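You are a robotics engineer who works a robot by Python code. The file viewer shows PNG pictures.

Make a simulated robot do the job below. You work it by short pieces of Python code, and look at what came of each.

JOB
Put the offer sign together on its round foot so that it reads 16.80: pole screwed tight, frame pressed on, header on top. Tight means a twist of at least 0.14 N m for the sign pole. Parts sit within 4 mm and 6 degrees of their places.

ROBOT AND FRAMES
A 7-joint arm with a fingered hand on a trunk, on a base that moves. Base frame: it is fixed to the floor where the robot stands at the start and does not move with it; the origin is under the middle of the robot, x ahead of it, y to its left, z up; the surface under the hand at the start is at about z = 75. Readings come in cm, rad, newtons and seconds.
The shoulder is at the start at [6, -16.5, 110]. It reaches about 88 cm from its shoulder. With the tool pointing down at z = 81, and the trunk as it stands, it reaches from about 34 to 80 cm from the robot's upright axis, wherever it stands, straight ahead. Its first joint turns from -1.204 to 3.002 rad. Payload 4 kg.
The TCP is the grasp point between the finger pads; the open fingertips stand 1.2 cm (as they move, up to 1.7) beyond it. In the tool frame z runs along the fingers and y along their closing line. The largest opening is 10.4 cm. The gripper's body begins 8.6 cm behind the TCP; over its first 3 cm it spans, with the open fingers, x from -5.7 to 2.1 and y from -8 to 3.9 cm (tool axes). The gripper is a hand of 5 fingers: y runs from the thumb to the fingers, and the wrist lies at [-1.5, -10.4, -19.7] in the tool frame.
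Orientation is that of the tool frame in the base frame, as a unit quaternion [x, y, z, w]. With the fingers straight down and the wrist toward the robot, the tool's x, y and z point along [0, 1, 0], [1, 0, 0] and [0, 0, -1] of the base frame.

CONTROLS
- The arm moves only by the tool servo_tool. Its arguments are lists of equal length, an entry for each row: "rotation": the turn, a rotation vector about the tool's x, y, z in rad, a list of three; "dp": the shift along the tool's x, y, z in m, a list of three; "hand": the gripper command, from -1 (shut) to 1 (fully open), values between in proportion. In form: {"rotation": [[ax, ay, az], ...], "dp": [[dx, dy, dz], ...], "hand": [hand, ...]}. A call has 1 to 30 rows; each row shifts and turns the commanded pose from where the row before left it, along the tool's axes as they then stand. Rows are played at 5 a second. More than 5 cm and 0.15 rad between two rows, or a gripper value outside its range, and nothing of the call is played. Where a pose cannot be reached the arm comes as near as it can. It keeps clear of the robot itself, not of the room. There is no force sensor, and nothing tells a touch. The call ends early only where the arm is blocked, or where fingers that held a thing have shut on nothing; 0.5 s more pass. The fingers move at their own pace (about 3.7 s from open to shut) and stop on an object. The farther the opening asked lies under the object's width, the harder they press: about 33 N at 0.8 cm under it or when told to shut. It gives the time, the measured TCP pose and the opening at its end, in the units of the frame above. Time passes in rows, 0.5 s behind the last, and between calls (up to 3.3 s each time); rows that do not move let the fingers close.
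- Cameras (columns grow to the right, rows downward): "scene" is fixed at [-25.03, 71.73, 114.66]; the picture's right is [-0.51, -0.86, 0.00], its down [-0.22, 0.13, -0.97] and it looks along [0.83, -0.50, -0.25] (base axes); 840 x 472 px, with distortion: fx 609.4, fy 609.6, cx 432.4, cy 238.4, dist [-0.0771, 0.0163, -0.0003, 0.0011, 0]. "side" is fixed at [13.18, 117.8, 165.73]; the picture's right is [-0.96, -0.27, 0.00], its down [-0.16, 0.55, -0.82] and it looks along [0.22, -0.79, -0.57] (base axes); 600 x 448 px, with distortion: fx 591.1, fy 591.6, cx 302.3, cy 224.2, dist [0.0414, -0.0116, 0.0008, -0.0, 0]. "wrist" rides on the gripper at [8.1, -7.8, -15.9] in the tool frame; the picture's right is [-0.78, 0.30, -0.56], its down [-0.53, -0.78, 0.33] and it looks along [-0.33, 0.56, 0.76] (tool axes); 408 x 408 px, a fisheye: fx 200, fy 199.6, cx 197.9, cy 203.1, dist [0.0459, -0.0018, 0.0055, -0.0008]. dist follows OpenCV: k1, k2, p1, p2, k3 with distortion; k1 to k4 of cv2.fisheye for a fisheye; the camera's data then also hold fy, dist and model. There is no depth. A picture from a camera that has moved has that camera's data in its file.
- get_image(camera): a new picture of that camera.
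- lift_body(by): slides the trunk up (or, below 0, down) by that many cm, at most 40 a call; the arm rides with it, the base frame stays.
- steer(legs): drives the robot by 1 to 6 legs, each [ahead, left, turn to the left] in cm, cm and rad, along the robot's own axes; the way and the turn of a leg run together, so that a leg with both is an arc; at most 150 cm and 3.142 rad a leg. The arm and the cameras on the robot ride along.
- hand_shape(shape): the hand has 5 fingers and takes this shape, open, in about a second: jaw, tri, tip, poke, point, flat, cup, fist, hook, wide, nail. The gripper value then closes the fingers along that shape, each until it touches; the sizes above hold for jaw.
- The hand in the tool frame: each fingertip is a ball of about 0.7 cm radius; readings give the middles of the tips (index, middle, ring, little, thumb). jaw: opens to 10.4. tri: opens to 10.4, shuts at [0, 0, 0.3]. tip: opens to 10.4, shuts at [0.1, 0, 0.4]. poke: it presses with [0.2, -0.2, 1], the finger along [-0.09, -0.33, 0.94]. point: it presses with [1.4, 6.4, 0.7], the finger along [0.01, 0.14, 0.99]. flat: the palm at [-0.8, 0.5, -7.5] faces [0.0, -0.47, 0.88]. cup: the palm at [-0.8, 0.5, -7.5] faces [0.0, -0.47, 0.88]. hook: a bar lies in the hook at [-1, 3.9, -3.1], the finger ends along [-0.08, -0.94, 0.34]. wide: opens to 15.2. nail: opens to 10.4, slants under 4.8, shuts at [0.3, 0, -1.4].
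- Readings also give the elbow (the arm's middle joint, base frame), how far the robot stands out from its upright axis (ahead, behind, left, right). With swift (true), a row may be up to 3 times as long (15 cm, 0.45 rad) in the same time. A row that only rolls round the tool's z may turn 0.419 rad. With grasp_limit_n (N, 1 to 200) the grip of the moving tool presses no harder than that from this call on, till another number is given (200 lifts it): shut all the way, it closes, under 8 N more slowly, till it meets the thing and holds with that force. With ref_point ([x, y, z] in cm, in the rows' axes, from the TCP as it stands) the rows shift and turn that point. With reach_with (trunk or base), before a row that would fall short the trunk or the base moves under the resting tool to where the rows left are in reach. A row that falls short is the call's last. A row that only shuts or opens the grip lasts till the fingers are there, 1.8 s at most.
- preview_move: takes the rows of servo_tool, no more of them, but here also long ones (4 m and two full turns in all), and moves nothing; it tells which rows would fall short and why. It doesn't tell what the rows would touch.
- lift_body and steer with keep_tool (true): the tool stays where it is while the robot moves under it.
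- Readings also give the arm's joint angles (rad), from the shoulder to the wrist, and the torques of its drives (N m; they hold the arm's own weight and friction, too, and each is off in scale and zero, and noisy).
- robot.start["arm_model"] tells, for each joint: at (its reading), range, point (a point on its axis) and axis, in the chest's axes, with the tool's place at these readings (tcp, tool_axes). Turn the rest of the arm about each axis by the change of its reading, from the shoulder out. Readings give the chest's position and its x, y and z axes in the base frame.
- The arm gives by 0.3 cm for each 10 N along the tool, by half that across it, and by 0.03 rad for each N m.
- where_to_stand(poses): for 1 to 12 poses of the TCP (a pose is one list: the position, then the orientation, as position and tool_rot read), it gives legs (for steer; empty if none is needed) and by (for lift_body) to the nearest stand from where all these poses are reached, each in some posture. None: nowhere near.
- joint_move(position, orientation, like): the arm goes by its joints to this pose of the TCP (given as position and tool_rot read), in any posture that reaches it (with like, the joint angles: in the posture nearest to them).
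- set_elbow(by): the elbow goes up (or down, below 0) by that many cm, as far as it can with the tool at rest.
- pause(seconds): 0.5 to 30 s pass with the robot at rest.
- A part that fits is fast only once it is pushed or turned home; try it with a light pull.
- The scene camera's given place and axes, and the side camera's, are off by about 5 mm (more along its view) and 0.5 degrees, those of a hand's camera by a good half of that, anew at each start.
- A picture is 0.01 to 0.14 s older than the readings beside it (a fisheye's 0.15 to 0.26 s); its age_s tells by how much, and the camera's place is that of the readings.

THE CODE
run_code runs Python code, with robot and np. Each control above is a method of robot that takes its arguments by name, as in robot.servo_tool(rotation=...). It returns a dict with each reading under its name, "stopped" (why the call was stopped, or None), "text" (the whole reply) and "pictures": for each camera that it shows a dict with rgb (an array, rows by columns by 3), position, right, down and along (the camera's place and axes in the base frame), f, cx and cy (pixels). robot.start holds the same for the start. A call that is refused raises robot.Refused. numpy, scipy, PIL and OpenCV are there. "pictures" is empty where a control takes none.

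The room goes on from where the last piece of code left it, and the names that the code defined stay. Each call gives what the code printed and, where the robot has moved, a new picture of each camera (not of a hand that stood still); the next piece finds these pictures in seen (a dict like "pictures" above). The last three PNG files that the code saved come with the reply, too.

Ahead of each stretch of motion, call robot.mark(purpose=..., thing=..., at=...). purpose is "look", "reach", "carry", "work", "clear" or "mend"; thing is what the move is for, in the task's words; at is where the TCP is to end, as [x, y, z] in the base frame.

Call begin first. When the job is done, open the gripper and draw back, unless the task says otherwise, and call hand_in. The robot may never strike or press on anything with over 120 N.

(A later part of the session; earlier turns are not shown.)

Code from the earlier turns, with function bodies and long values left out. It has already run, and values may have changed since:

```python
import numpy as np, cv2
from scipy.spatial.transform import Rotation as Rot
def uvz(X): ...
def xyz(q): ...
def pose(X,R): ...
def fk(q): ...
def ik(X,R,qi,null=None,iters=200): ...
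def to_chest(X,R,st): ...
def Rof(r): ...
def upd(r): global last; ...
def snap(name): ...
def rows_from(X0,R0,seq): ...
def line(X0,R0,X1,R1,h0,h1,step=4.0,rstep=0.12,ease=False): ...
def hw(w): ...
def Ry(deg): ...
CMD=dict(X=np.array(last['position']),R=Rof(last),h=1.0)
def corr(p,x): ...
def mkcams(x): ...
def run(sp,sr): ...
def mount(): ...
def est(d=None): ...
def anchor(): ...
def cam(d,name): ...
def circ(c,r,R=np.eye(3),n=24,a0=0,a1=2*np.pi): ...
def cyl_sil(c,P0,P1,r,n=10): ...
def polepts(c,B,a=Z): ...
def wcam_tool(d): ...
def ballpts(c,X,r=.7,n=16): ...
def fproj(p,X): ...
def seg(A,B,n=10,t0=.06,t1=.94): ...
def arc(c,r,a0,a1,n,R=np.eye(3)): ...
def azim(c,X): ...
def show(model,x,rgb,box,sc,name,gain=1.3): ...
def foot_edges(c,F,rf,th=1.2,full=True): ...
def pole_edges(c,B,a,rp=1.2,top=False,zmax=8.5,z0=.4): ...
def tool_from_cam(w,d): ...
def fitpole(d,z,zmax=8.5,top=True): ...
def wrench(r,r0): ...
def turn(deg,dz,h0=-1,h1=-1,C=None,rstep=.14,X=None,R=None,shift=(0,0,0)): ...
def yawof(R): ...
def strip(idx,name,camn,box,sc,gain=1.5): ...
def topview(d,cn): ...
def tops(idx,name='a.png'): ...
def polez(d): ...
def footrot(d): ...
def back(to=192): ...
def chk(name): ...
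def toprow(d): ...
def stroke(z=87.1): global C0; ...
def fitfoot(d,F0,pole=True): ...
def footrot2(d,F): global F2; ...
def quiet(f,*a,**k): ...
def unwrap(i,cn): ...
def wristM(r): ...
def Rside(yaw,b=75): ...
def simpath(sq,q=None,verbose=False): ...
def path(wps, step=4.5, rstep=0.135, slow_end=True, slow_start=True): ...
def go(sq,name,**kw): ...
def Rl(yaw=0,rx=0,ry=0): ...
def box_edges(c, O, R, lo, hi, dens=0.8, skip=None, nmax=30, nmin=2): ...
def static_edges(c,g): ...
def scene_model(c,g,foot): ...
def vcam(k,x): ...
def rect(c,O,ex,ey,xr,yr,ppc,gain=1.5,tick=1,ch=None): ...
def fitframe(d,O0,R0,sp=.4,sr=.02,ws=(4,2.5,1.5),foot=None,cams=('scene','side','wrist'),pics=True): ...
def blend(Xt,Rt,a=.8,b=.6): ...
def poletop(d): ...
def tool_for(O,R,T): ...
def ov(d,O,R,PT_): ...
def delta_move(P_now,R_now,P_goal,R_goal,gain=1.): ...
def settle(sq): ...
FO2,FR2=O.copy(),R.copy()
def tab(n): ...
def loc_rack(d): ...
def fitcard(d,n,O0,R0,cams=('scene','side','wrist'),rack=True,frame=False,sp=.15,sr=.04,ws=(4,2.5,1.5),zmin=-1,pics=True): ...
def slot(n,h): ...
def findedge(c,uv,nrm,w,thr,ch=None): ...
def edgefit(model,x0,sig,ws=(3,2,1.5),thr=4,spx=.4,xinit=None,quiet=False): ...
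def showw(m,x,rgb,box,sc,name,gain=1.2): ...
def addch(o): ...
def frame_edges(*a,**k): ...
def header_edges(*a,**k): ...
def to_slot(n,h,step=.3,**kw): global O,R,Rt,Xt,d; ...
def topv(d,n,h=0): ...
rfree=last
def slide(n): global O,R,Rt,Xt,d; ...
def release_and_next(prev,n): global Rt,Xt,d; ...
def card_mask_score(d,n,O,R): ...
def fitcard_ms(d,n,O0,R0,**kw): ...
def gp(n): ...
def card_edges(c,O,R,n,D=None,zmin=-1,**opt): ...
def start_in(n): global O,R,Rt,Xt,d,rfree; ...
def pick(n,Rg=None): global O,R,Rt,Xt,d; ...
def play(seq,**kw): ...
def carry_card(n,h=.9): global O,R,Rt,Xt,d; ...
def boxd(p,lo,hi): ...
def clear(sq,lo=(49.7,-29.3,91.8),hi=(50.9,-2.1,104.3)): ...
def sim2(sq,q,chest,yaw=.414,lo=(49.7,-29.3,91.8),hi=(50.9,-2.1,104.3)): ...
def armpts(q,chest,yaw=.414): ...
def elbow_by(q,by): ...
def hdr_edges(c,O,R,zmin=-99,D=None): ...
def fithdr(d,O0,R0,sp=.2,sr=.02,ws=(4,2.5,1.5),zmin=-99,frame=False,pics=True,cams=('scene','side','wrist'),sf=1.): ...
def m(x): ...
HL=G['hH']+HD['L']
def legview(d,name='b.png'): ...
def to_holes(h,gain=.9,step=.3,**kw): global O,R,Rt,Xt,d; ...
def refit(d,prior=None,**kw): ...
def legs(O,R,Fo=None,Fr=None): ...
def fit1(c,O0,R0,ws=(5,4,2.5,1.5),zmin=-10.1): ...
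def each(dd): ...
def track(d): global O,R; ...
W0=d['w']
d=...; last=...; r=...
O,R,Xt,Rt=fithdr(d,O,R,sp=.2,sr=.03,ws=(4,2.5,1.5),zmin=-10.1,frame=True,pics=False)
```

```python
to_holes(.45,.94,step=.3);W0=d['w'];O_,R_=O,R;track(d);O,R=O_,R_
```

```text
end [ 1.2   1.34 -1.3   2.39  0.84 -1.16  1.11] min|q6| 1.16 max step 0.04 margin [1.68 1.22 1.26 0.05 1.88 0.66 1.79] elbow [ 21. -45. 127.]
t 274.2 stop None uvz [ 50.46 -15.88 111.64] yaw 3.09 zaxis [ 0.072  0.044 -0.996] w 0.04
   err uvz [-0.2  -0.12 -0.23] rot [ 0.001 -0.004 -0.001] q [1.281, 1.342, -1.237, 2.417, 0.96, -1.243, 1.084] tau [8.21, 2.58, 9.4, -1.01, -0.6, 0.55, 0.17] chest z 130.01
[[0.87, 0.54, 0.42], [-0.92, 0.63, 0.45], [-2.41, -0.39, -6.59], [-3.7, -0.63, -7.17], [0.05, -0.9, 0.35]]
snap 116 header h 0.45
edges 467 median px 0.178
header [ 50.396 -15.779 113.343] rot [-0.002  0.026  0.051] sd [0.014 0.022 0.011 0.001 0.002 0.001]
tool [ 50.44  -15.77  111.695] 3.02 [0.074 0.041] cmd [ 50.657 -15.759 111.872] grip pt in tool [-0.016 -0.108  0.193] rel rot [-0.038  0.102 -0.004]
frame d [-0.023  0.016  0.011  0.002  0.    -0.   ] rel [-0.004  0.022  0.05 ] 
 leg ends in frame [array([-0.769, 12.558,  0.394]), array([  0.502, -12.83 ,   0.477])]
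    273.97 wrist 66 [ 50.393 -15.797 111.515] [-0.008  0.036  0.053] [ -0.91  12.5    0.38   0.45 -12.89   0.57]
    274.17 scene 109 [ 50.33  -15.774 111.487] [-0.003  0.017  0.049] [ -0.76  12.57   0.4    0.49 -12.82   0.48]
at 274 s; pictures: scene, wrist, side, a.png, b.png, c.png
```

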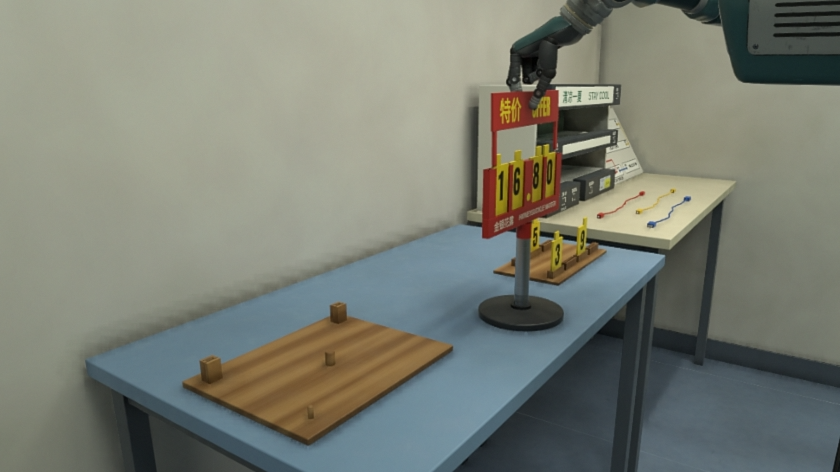

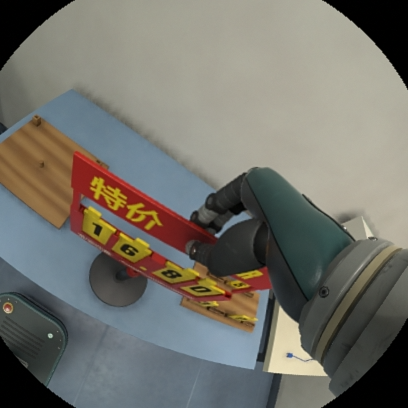

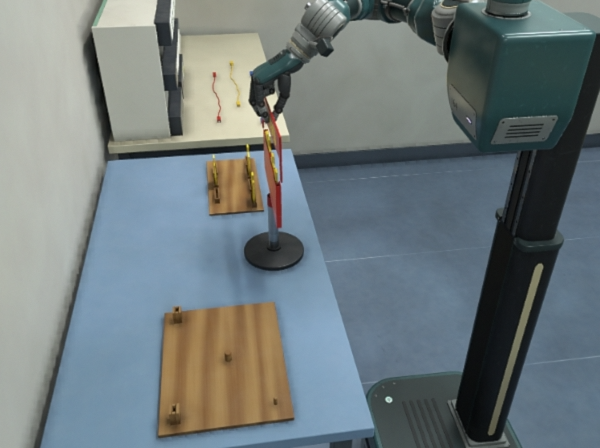

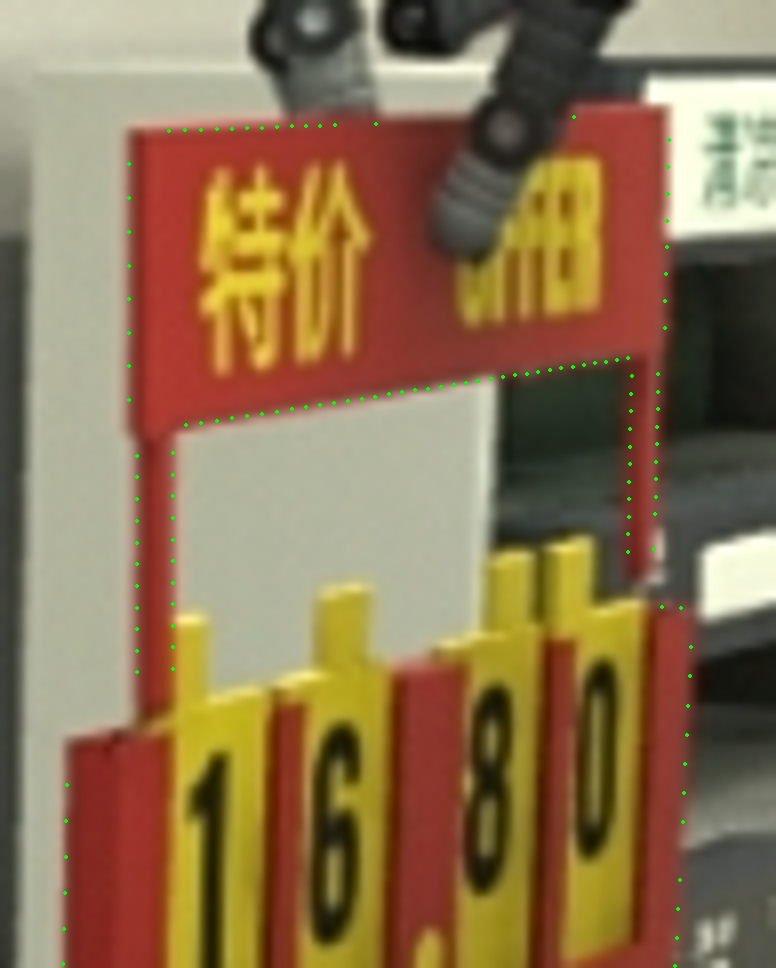

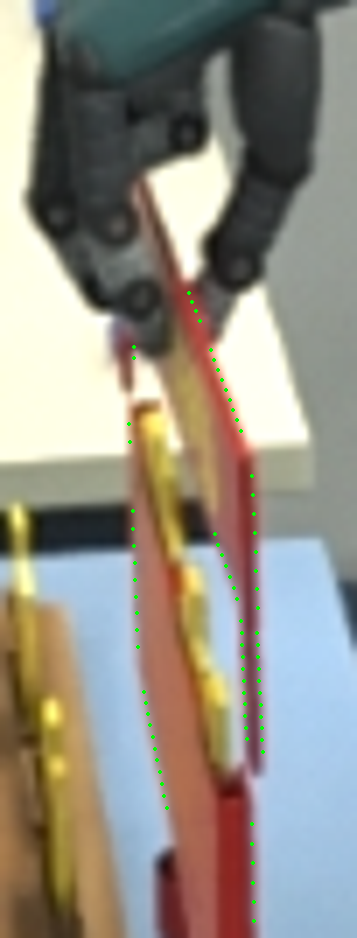

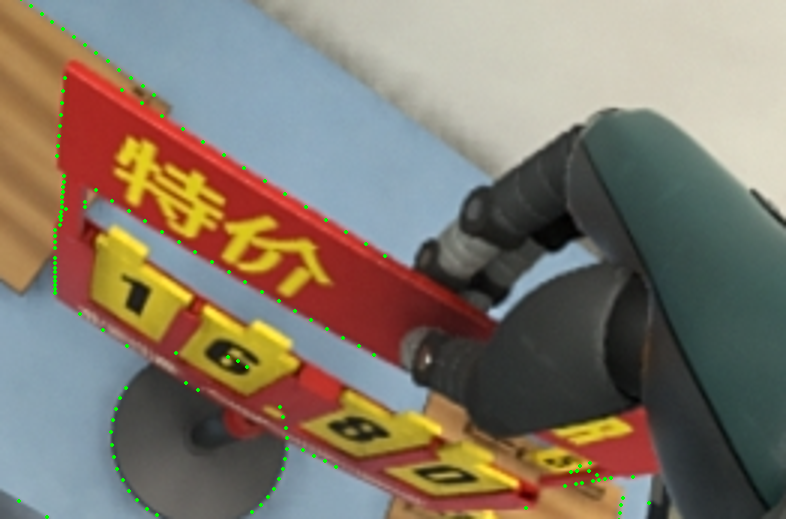

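```python
def to_holes2(h,gain=1.):
    global O,R,Xt,Rt,d,W0
    Fo,Fr=d['frame'];Pg=Fo+Fr@[0,0,h]
    X1,R1=delta_move(O-HL*R[:,2],R,Pg,Fr,gain)
    r=play(settle(line(CMD['X'],CMD['R'],X1,R1,-1,-1,step=.3,rstep=.022)));print(r['fingertips']);d=snap('header h %g'%h)
    O,R,Xt,Rt=fithdr(d,Pg+HL*Fr[:,2],Fr,sp=.2,sr=.04,ws=(6,5,4,2.5,1.5),zmin=-10.1,frame=True);n=sum((t[2]>0).sum() for t in edgefit.T)
    W0=d['w'];O_,R_=O,R;track(d);Ls=legs(O,R,*d['frame']);O,R=O_,R_;Lg=legs(O,R,*d['frame'])
    return n>400 and np.abs(Lg[:,0]).max()<.25 and abs(Lg[:,1].mean())<.22 and np.abs(Ls-Lg).max()<.2
def dip(h=-.7):
    global O,R,Xt,Rt,d,rfree
    Fo,Fr=d['frame'];Lg=legs(O,R,Fo,Fr);c=Lg.mean(0);rfree=last
    Xa,Ra=delta_move(O-HL*R[:,2],R,Fo+Fr@[0,0,c[2]-.08],Rot.from_rotvec([0,0,-Rot.from_matrix(Fr.T@R).as_rotvec()[2]]).as_matrix()@R,.9)
    r=play(settle([(Xa,Ra,-1)]+line(Xa,Ra,Xa+[0,0,h-c[2]+.08],Ra,-1,-1,step=.25)));print(wrench(r,rfree),r['fingertips']);d=snap('header dipped')
    O,R,Xt,Rt=fithdr(d,Fo+Fr@[0,0,h+HL],Fr,sp=.25,sr=.04,ws=(6,5,4,2.5,1.5),zmin=-9.5,frame=True)
ok=to_holes2(.3,.97);print(ok)
if ok: dip()
```

```text
t 275.1 stop None uvz [ 50.55 -15.64 111.54] yaw 0.3 zaxis [ 0.093  0.051 -0.994] w 0.04
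   err uvz [-0.05  0.02 -0.2 ] rot [ 0.008 -0.002 -0.   ] q [1.271, 1.335, -1.239, 2.435, 0.911, -1.269, 1.159] tau [8.55, 2.11, 9.72, -0.7, -0.62, 0.45, 0.16] chest z 130.01
[[0.87, 0.54, 0.42], [-0.92, 0.63, 0.45], [-2.41, -0.39, -6.59], [-3.7, -0.63, -7.17], [0.05, -0.9, 0.35]]
snap 117 header h 0.3
edges 453 median px 0.178
header [ 50.34  -15.654 113.275] rot [ 0.002 -0.     0.005] sd [0.015 0.023 0.011 0.001 0.002 0.001]
tool [ 50.469 -15.749 111.694] 1.23 [0.09  0.042] cmd [ 50.599 -15.664 111.741] grip pt in tool [ 0.092 -0.15   0.261] rel rot [-0.039  0.09  -0.018]
frame d [-0.023  0.014  0.014  0.002 -0.    -0.   ] rel [ 0.001 -0.003  0.005] 
 leg ends in frame [array([ 0.025, 12.751,  0.37 ]), array([  0.144, -12.668,   0.352])]
    274.88 wrist 64 [ 50.458 -15.696 111.469] [-0.018  0.028  0.018] [ -0.33  12.54   0.2    0.14 -12.87   0.64]
    275.08 scene 117 [ 50.343 -15.624 111.427] [0.005 0.004 0.002] [ -0.03  12.81   0.44   0.01 -12.61   0.32]
True
t 276.7 stop None uvz [ 50.36 -15.9  110.53] yaw 0.22 zaxis [ 0.095  0.045 -0.994] w 0.05
   err uvz [-0.15 -0.19 -0.15] rot [ 0.002 -0.004  0.002] q [1.243, 1.339, -1.255, 2.438, 0.866, -1.25, 1.171] tau [8.17, 2.63, 9.25, -0.96, -0.64, 0.55, 0.13] chest z 130.01
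[ 0.47 -1.17 -1.76  0.29 -0.17  0.22] [[0.87, 0.54, 0.42], [-0.92, 0.63, 0.45], [-2.41, -0.39, -6.59], [-3.7, -0.63, -7.17], [0.05, -0.9, 0.35]]
snap 118 header dipped
edges 439 median px 0.185
header [ 50.267 -15.748 112.185] rot [0.013 0.01  0.001] sd [0.014 0.023 0.011 0.001 0.002 0.001]
tool [ 50.322 -15.703 110.594] 0.25 [0.096 0.042] cmd [ 50.513 -15.706 110.68 ] grip pt in tool [-0.03  -0.098  0.249] rel rot [-0.028  0.106 -0.006]
frame d [-0.024  0.009  0.011  0.002 -0.    -0.   ] rel [0.012 0.006 0.001] 
 leg ends in frame [array([-0.101, 12.777, -0.577]), array([ -0.082, -12.641,  -0.873])]
at 277 s; pictures: scene, wrist, side, a.png, b.png, c.png
```

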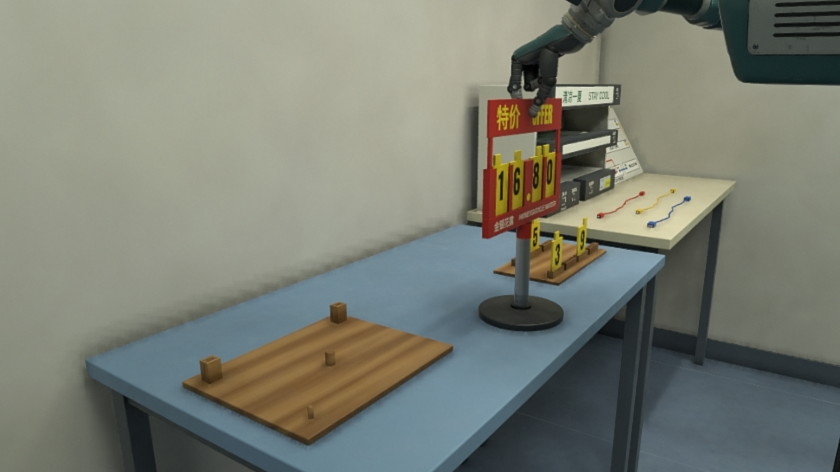

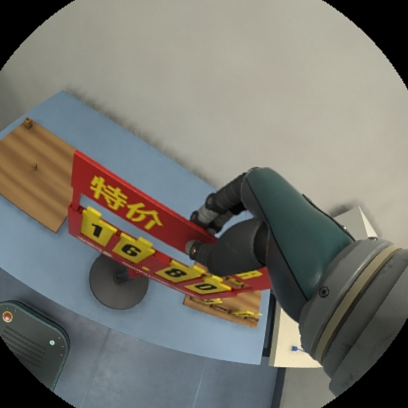

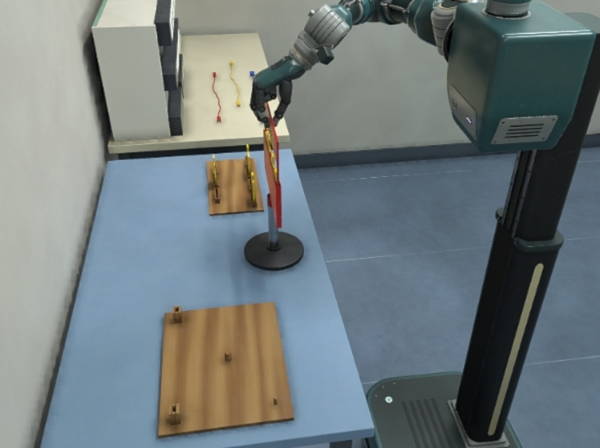

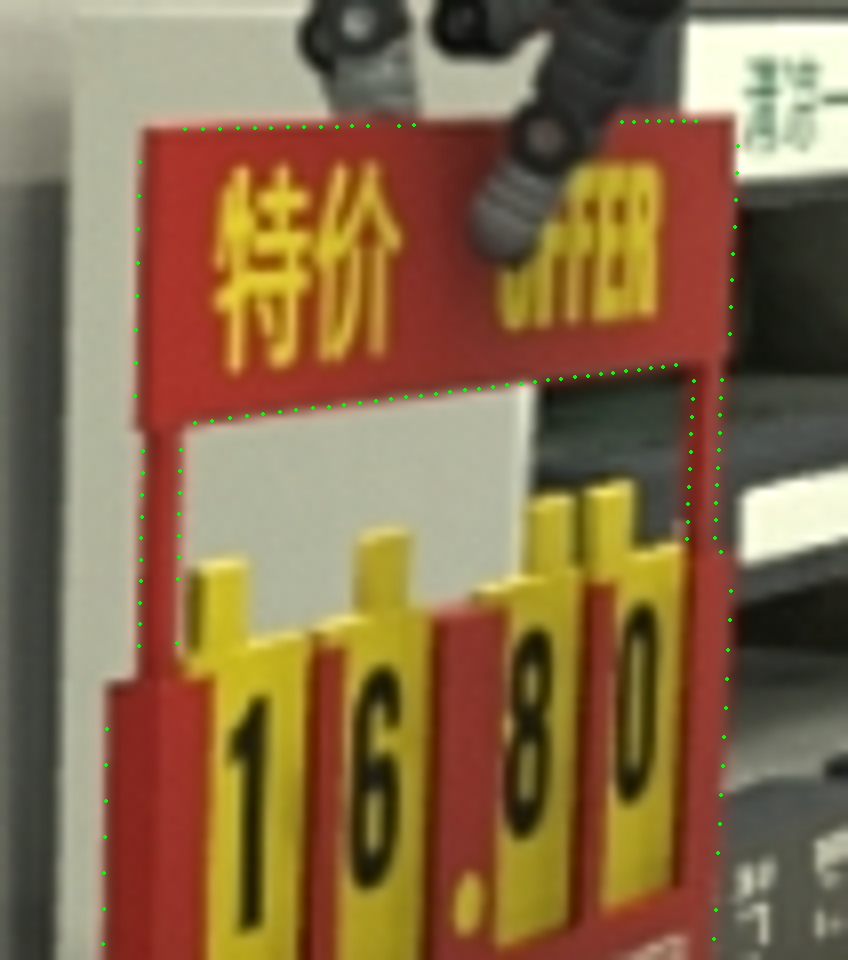

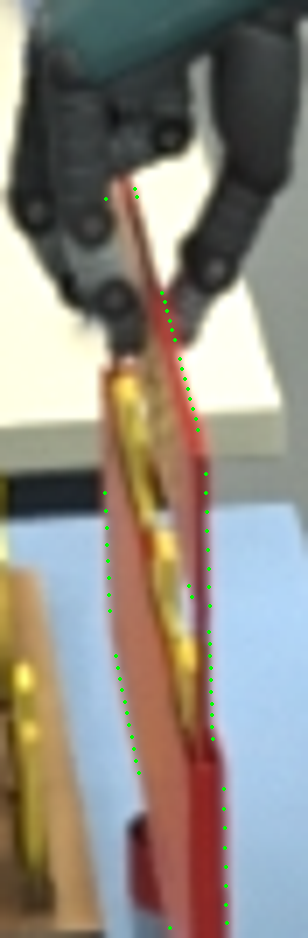

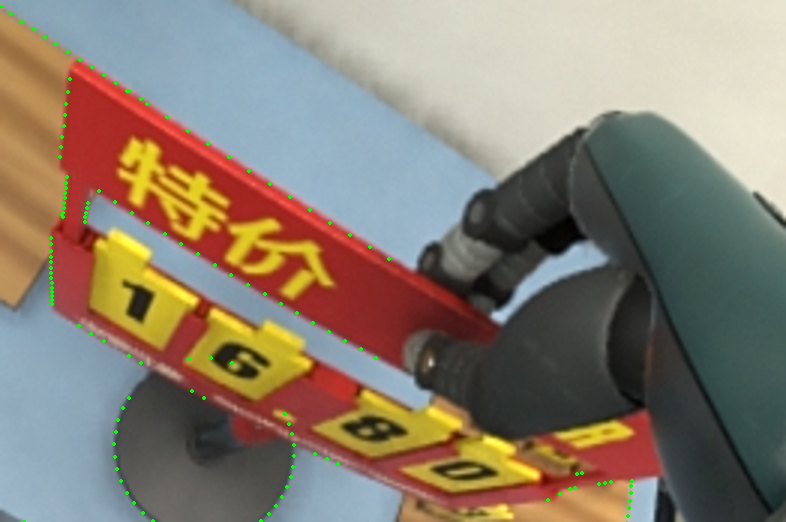

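```python
def down(dz,name,step=.35,sh=(0,0),**kw):
    global O,R,Xt,Rt,d
    Xb=CMD['X']+xyz((sh[0],sh[1],-dz));r=play(settle(line(CMD['X'],CMD['R'],Xb,CMD['R'],-1,-1,step=step)),**kw);print('wrench',wrench(r,rfree),r['fingertips']);d=snap(name)
    zm=-(O[2]-dz-FO2[2]-.5)
    O,R,Xt,Rt=fithdr(d,O-[0,0,dz*.85],R,sp=.25,sr=.03,ws=(5,4,2.5,1.5),zmin=zm,frame=True)
rfree=last;down(1.5,'header half down',sh=(0,.05))
```

```text
t 278.0 stop None uvz [ 50.28 -15.77 108.99] yaw 0.22 zaxis [ 0.095  0.045 -0.994] w 0.05
   err uvz [-0.24 -0.11 -0.19] rot [ 0.002 -0.004  0.002] q [1.208, 1.335, -1.276, 2.438, 0.812, -1.229, 1.19] tau [8.3, 3.15, 9.29, 0.13, -0.61, 0.57, 0.17] chest z 130.01
wrench [-3.29 -0.41  1.09  0.09 -0.44 -0.04] [[0.87, 0.54, 0.42], [-0.92, 0.63, 0.45], [-2.41, -0.39, -6.59], [-3.7, -0.63, -7.17], [0.05, -0.9, 0.35]]
snap 119 header half down
edges 391 median px 0.19
header [ 50.261 -15.641 110.798] rot [-0.     0.014  0.   ] sd [0.015 0.024 0.011 0.001 0.003 0.001]
tool [ 50.255 -15.688 109.25 ] 0.23 [0.099 0.041] cmd [ 50.513 -15.656 109.18 ] grip pt in tool [ 0.034 -0.05   0.301] rel rot [-0.041  0.113 -0.006]
frame d [-0.023  0.02   0.015  0.001 -0.    -0.   ] rel [-0.002  0.011 -0.   ] 
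 leg ends in frame [array([-0.133, 12.726, -2.141]), array([ -0.144, -12.694,  -2.093])]
at 278 s; pictures: scene, wrist, side, a.png, b.png, c.png
```

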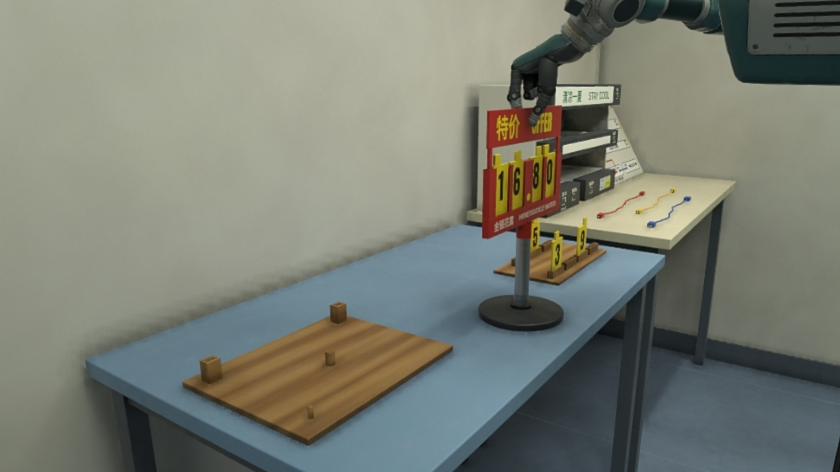

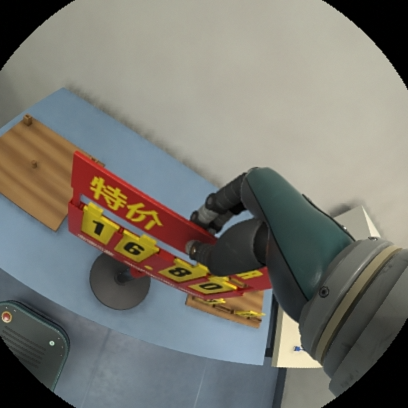

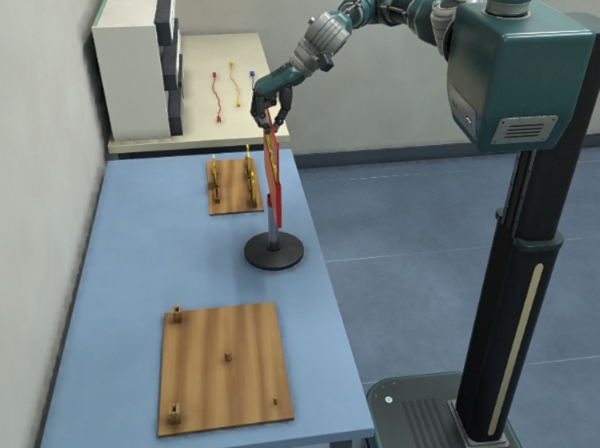

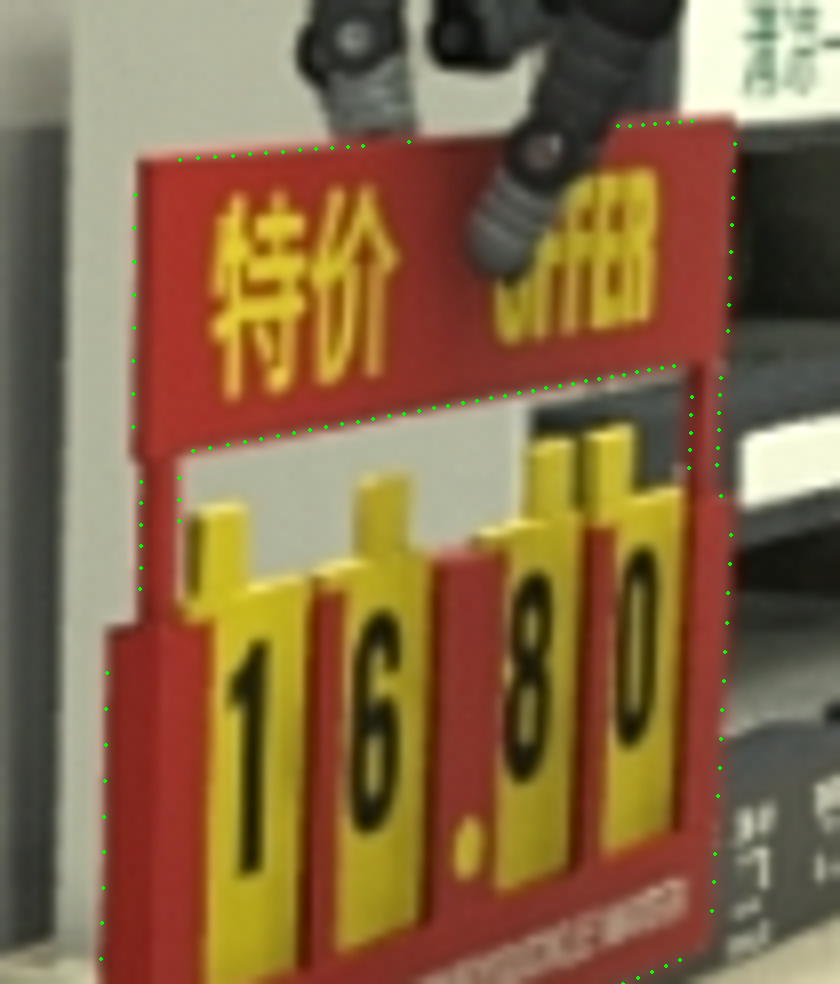

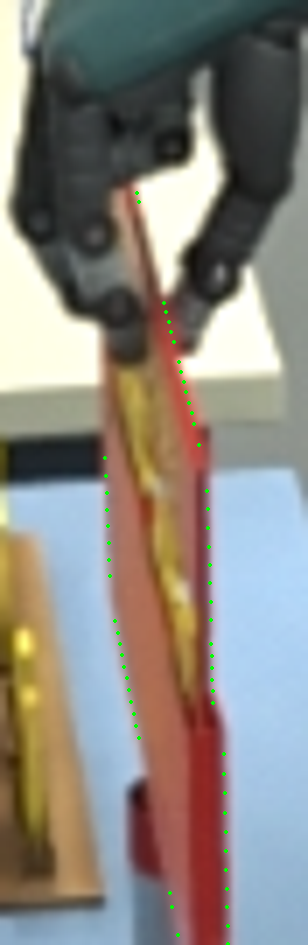

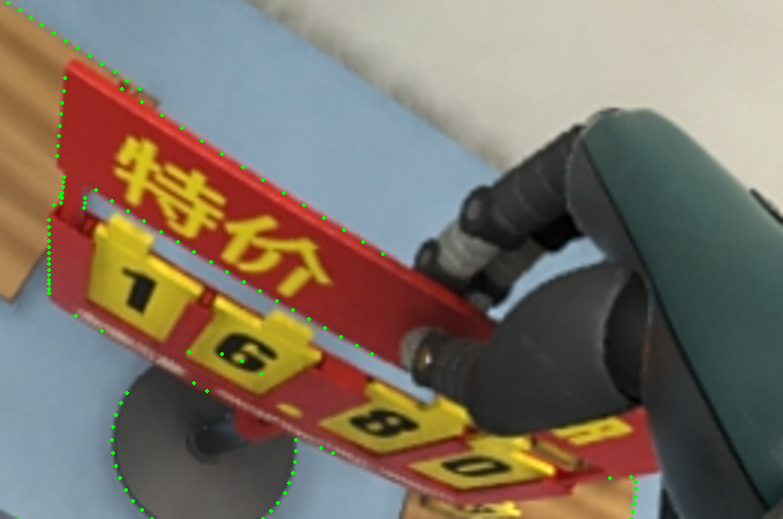

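```python
robot.mark(purpose='work',thing='header',at=(CMD['X']-[0,0,1.3]).tolist())
rfree=last;down(1.35,'header down',step=.28)
```

```text
t 279.6 stop None uvz [ 50.26 -15.63 108.1 ] yaw 0.22 zaxis [ 0.1    0.043 -0.994] w 0.23
   err uvz [-0.26  0.03  0.27] rot [ 0.    -0.009  0.002] q [1.175, 1.332, -1.29, 2.433, 0.764, -1.208, 1.206] tau [5.64, 2.7, 5.58, -0.5, -0.11, 0.09, 0.07] chest z 130.1
wrench [  1.56   1.08 -10.18  -0.21  -0.25  -0.15] [[0.87, 0.54, 0.42], [-0.88, 0.62, 0.42], [-2.41, -0.39, -6.59], [-3.7, -0.63, -7.17], [0.14, -0.87, 0.16]]
snap 120 header down
edges 367 median px 0.181
header [ 50.314 -15.592 109.911] rot [ 0.002  0.023 -0.   ] sd [0.017 0.025 0.014 0.002 0.003 0.001]
tool [ 50.337 -15.591 108.032] 0.23 [0.102 0.043] cmd [ 50.513 -15.656 107.83 ] grip pt in tool [ 0.006 -0.063 -0.036] rel rot [-0.04   0.126 -0.007]
frame d [-0.018  0.01   0.011  0.001  0.     0.   ] rel [ 0.001  0.02  -0.001] 
 leg ends in frame [array([-0.171, 12.811, -2.991]), array([ -0.196, -12.609,  -3.006])]
at 280 s; pictures: scene, wrist, side, a.png, b.png, c.png
```

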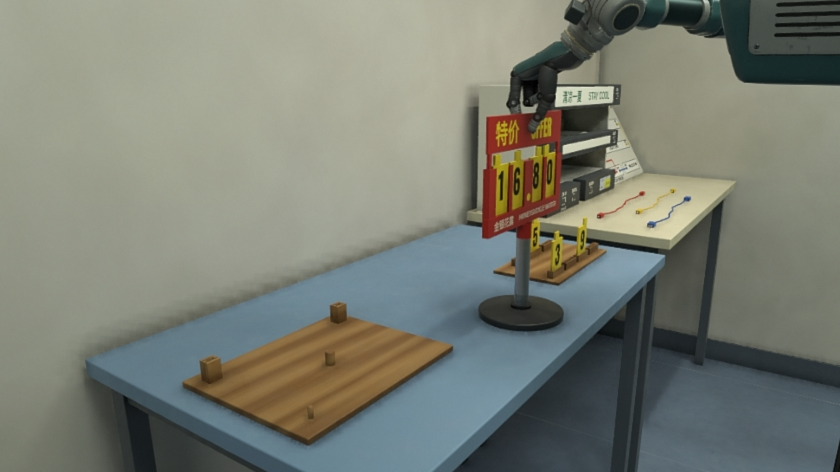

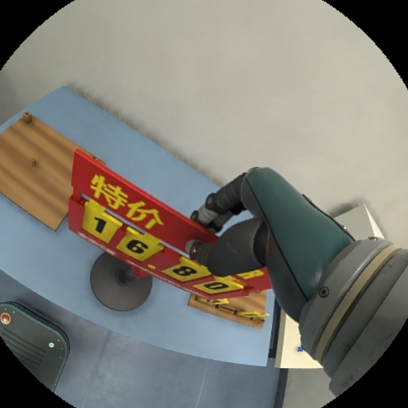

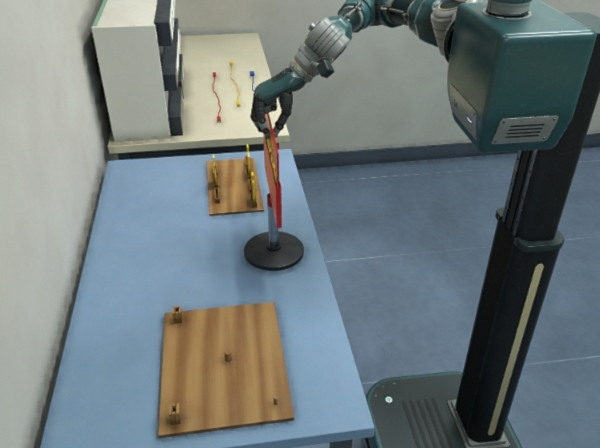

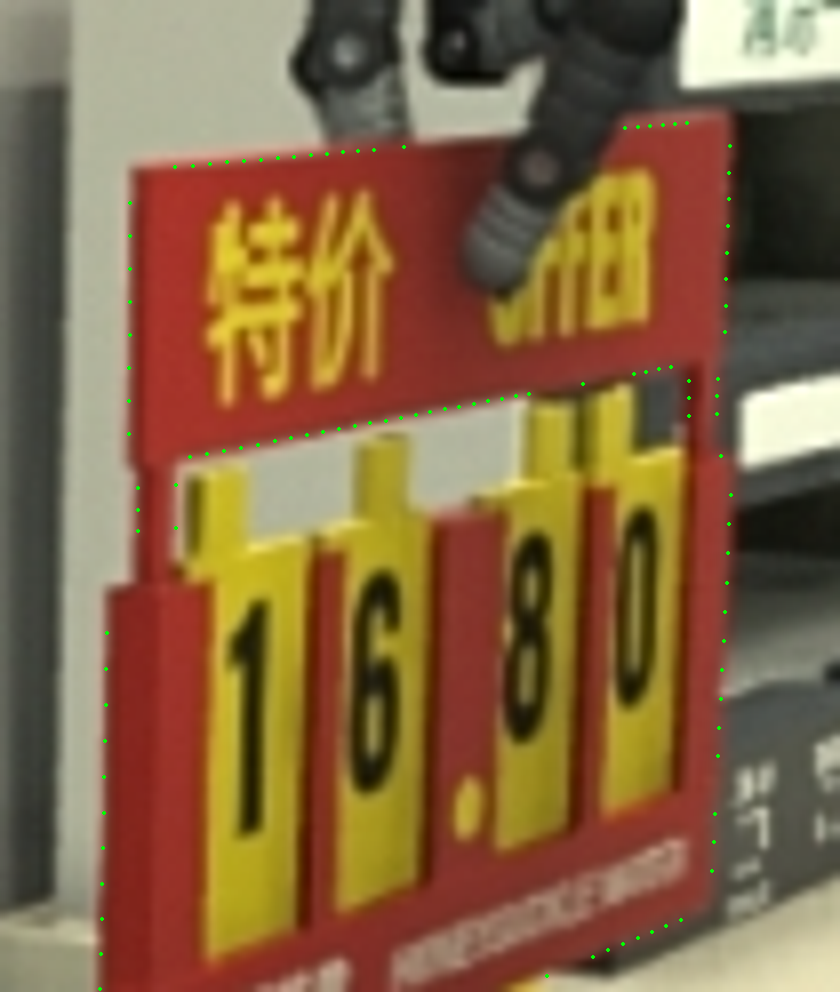

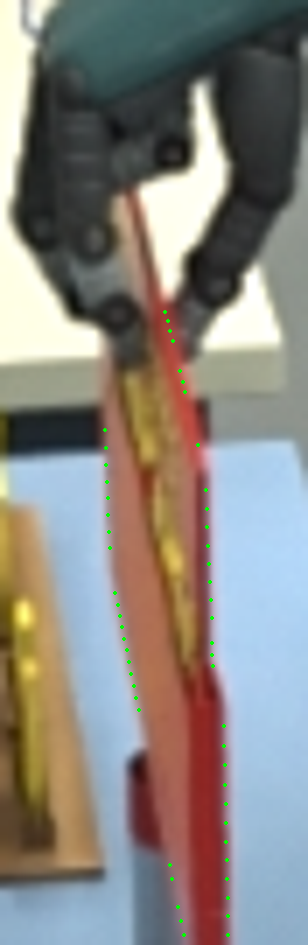

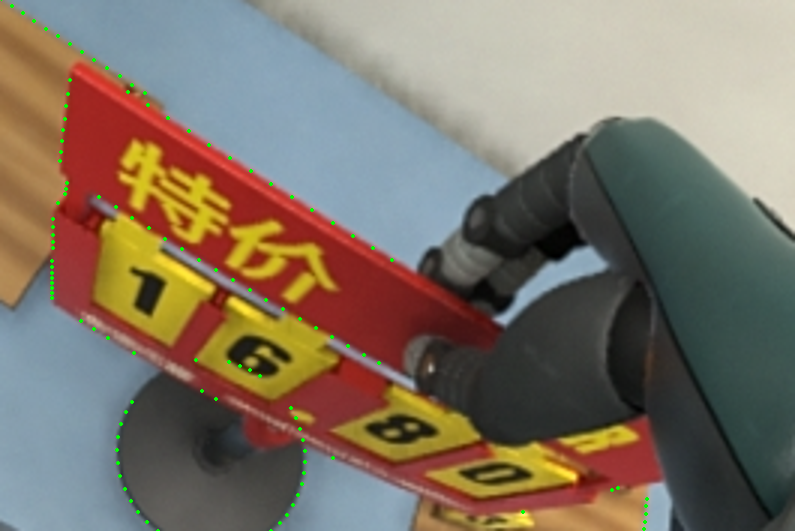

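```python
X0=CMD['X'].copy();R0=CMD['R']
r=play(settle([(X0,R0,-1)]+line(X0,R0,X0+xyz((-.05,0,-.4)),R0,-1,-1,step=.14)),grasp_limit_n=14);print('wrench',wrench(r,rfree),r['fingertips']);d=snap('header pressed')
O,R,Xt,Rt=fithdr(d,O,R,sp=.2,sr=.03,ws=(4,2.5,1.5),zmin=-7.1,frame=True)
```

```text
t 280.7 stop None uvz [ 50.33 -15.73 107.89] yaw 0.31 zaxis [ 0.105  0.044 -0.994] w 0.14
   err uvz [-0.13 -0.07  0.46] rot [ 0.001 -0.014  0.004] q [1.171, 1.335, -1.29, 2.429, 0.757, -1.199, 1.204] tau [4.59, 3.23, 3.96, -1.05, 0.2, -0.22, -0.08] chest z 130.07
wrench [  1.65  -0.38 -13.79  -0.07  -0.22   0.05] [[0.72, 0.57, 0.37], [-0.67, 0.59, 0.39], [-2.45, -0.4, -6.48], [-3.64, -0.55, -7.06], [0.1, -0.73, 0.13]]
snap 121 header pressed
edges 376 median px 0.187
header [ 50.423 -15.571 109.906] rot [ 0.004  0.031 -0.001] sd [0.015 0.025 0.014 0.002 0.003 0.001]
tool [ 50.409 -15.622 107.939] 0.26 [0.104 0.042] cmd [ 50.463 -15.656 107.43 ] grip pt in tool [ 0.063 -0.031 -0.119] rel rot [-0.039  0.136 -0.009]
frame d [-0.018  0.005  0.011  0.002 -0.    -0.   ] rel [ 0.002  0.028 -0.002] 
 leg ends in frame [array([-0.138, 12.851, -2.979]), array([ -0.178, -12.569,  -3.023])]
at 281 s; pictures: scene, wrist, side, a.png, b.png, c.png
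```

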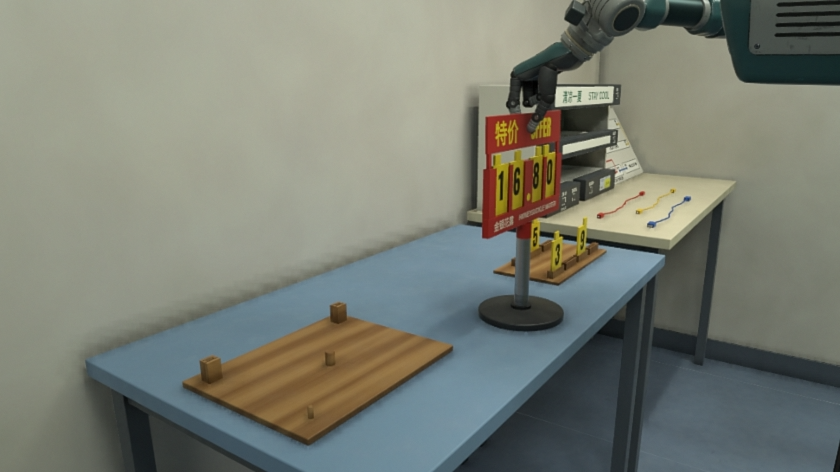

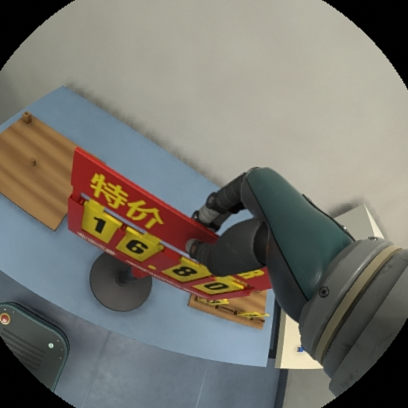

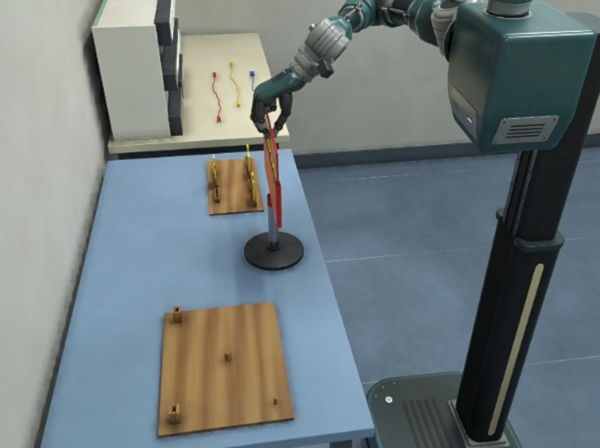

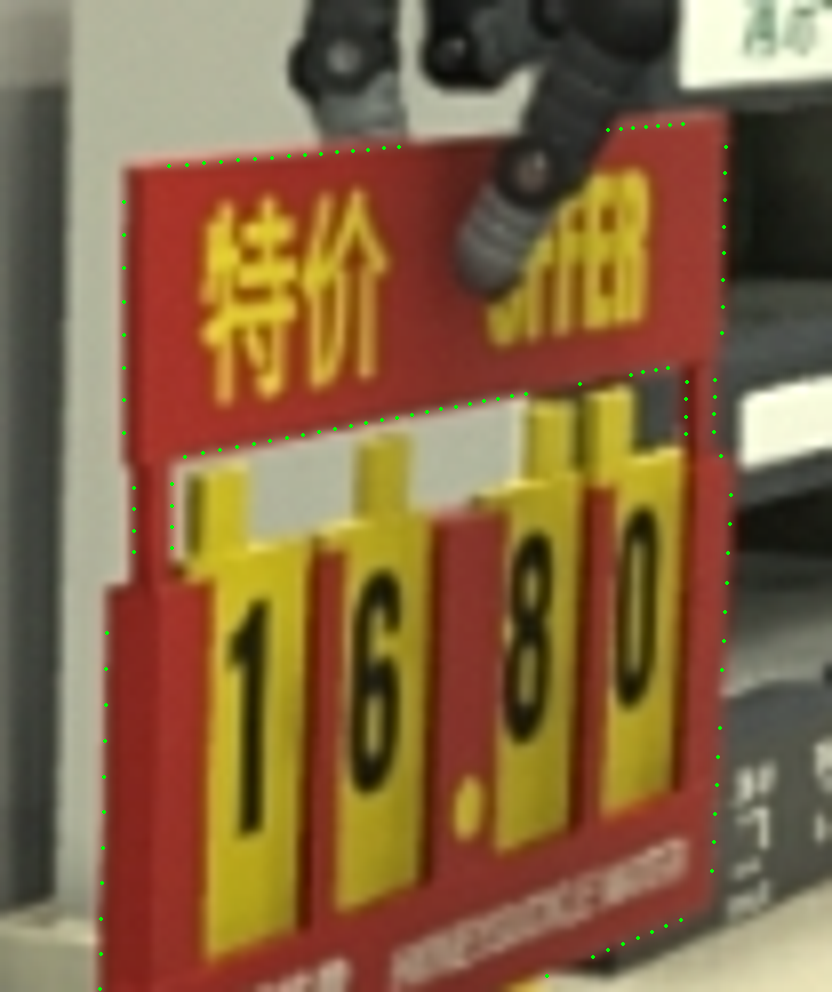

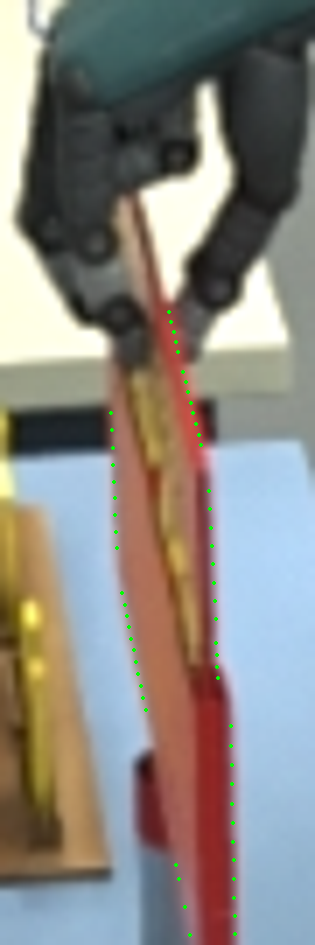

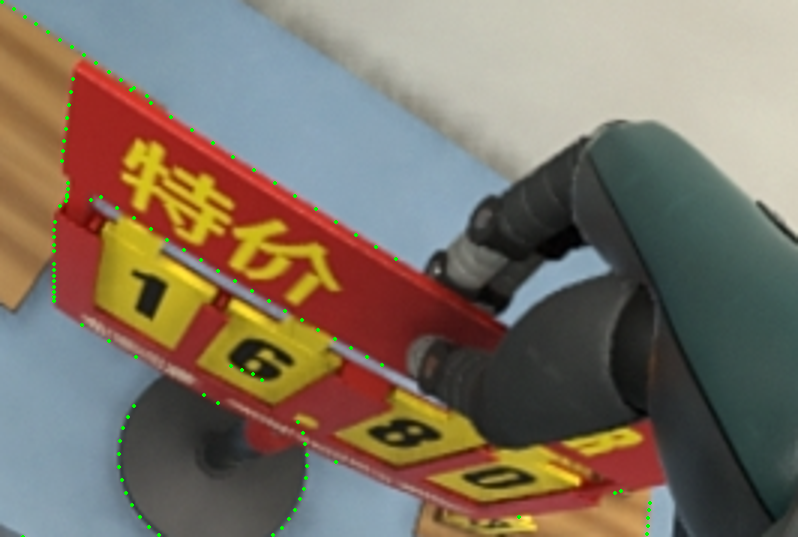

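```python
X0=CMD['X'].copy();R0=CMD['R'];Xa=X0+xyz((-.08,-.06,.62));Xend=xyz((46,-31,123))
robot.mark(purpose='clear',thing='header',at=Xend.tolist())
r=play(line(X0,R0,Xa,R0,-1,-1,step=.32)+[(Xa,R0,hw(3.0))]);print(r['fingertips']);assert r['grip_width']>2
p=uvz(CMD['X'])
sq=path([(xyz((p[0]-.2,p[1],114.5)),R0,hw(5.0)),(Xend,Rside(.3,5),hw(9.0))],step=3.0);print(len(sq));simpath(sq)
d=go(settle(sq),'hand clear')
O,R,Xt,Rt=fithdr(d,O,R,sp=.2,sr=.03,ws=(4,2.5,1.5),zmin=-7.1,frame=True)
```

```text
t 282.8 stop None uvz [ 50.12 -15.83 107.87] yaw 0.22 zaxis [ 0.095  0.045 -0.994] w 3.04
   err uvz [-0.26 -0.11 -0.18] rot [ 0.002 -0.004  0.002] q [1.173, 1.339, -1.288, 2.435, 0.77, -1.206, 1.203] tau [8.37, 2.94, 9.03, -0.38, -0.52, 0.45, 0.11] chest z 130.02
[[0.8, 2.19, 0.46], [-0.82, 2.24, 0.41], [-2.41, -0.75, -5.69], [-3.6, -0.81, -6.27], [-0.06, -2.33, 0.3]]
11
end [ 1.47  1.73 -1.05  2.16  1.61 -1.29  0.49] min|q6| 1.21 max step 0.13 margin [1.5  0.84 1.28 0.08 1.25 0.65 1.8 ] elbow [  8. -46. 132.]
t 285.4 stop None uvz [ 45.86 -31.07 122.86] yaw 0.22 zaxis [ 0.012  0.088 -0.996] w 9.29
   err uvz [-0.14 -0.07 -0.14] rot [ 0.001 -0.012 -0.002] q [1.473, 1.742, -1.049, 2.185, 1.609, -1.283, 0.496] tau [3.79, 1.21, 9.57, -2.94, -0.24, 0.9, 0.13] chest z 129.93
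snap 122 hand clear
edges 394 median px 0.17
header [ 50.242 -15.639 109.989] rot [-0.009  0.013 -0.002] sd [0.012 0.029 0.013 0.002 0.004 0.001]
tool [ 45.838 -30.901 122.845] 0.14 [0.01  0.087] cmd [ 46. -31. 123.] grip pt in tool [13.892  4.263 16.023] rel rot [-0.096  0.023 -0.006]
frame d [-0.017  0.03   0.015  0.002 -0.001 -0.   ] rel [-0.011  0.01  -0.003] 
 leg ends in frame [array([-0.108, 12.623, -3.066]), array([ -0.185, -12.796,  -2.785])]
at 285 s; pictures: scene, wrist, side, a.png, b.png, c.png
```

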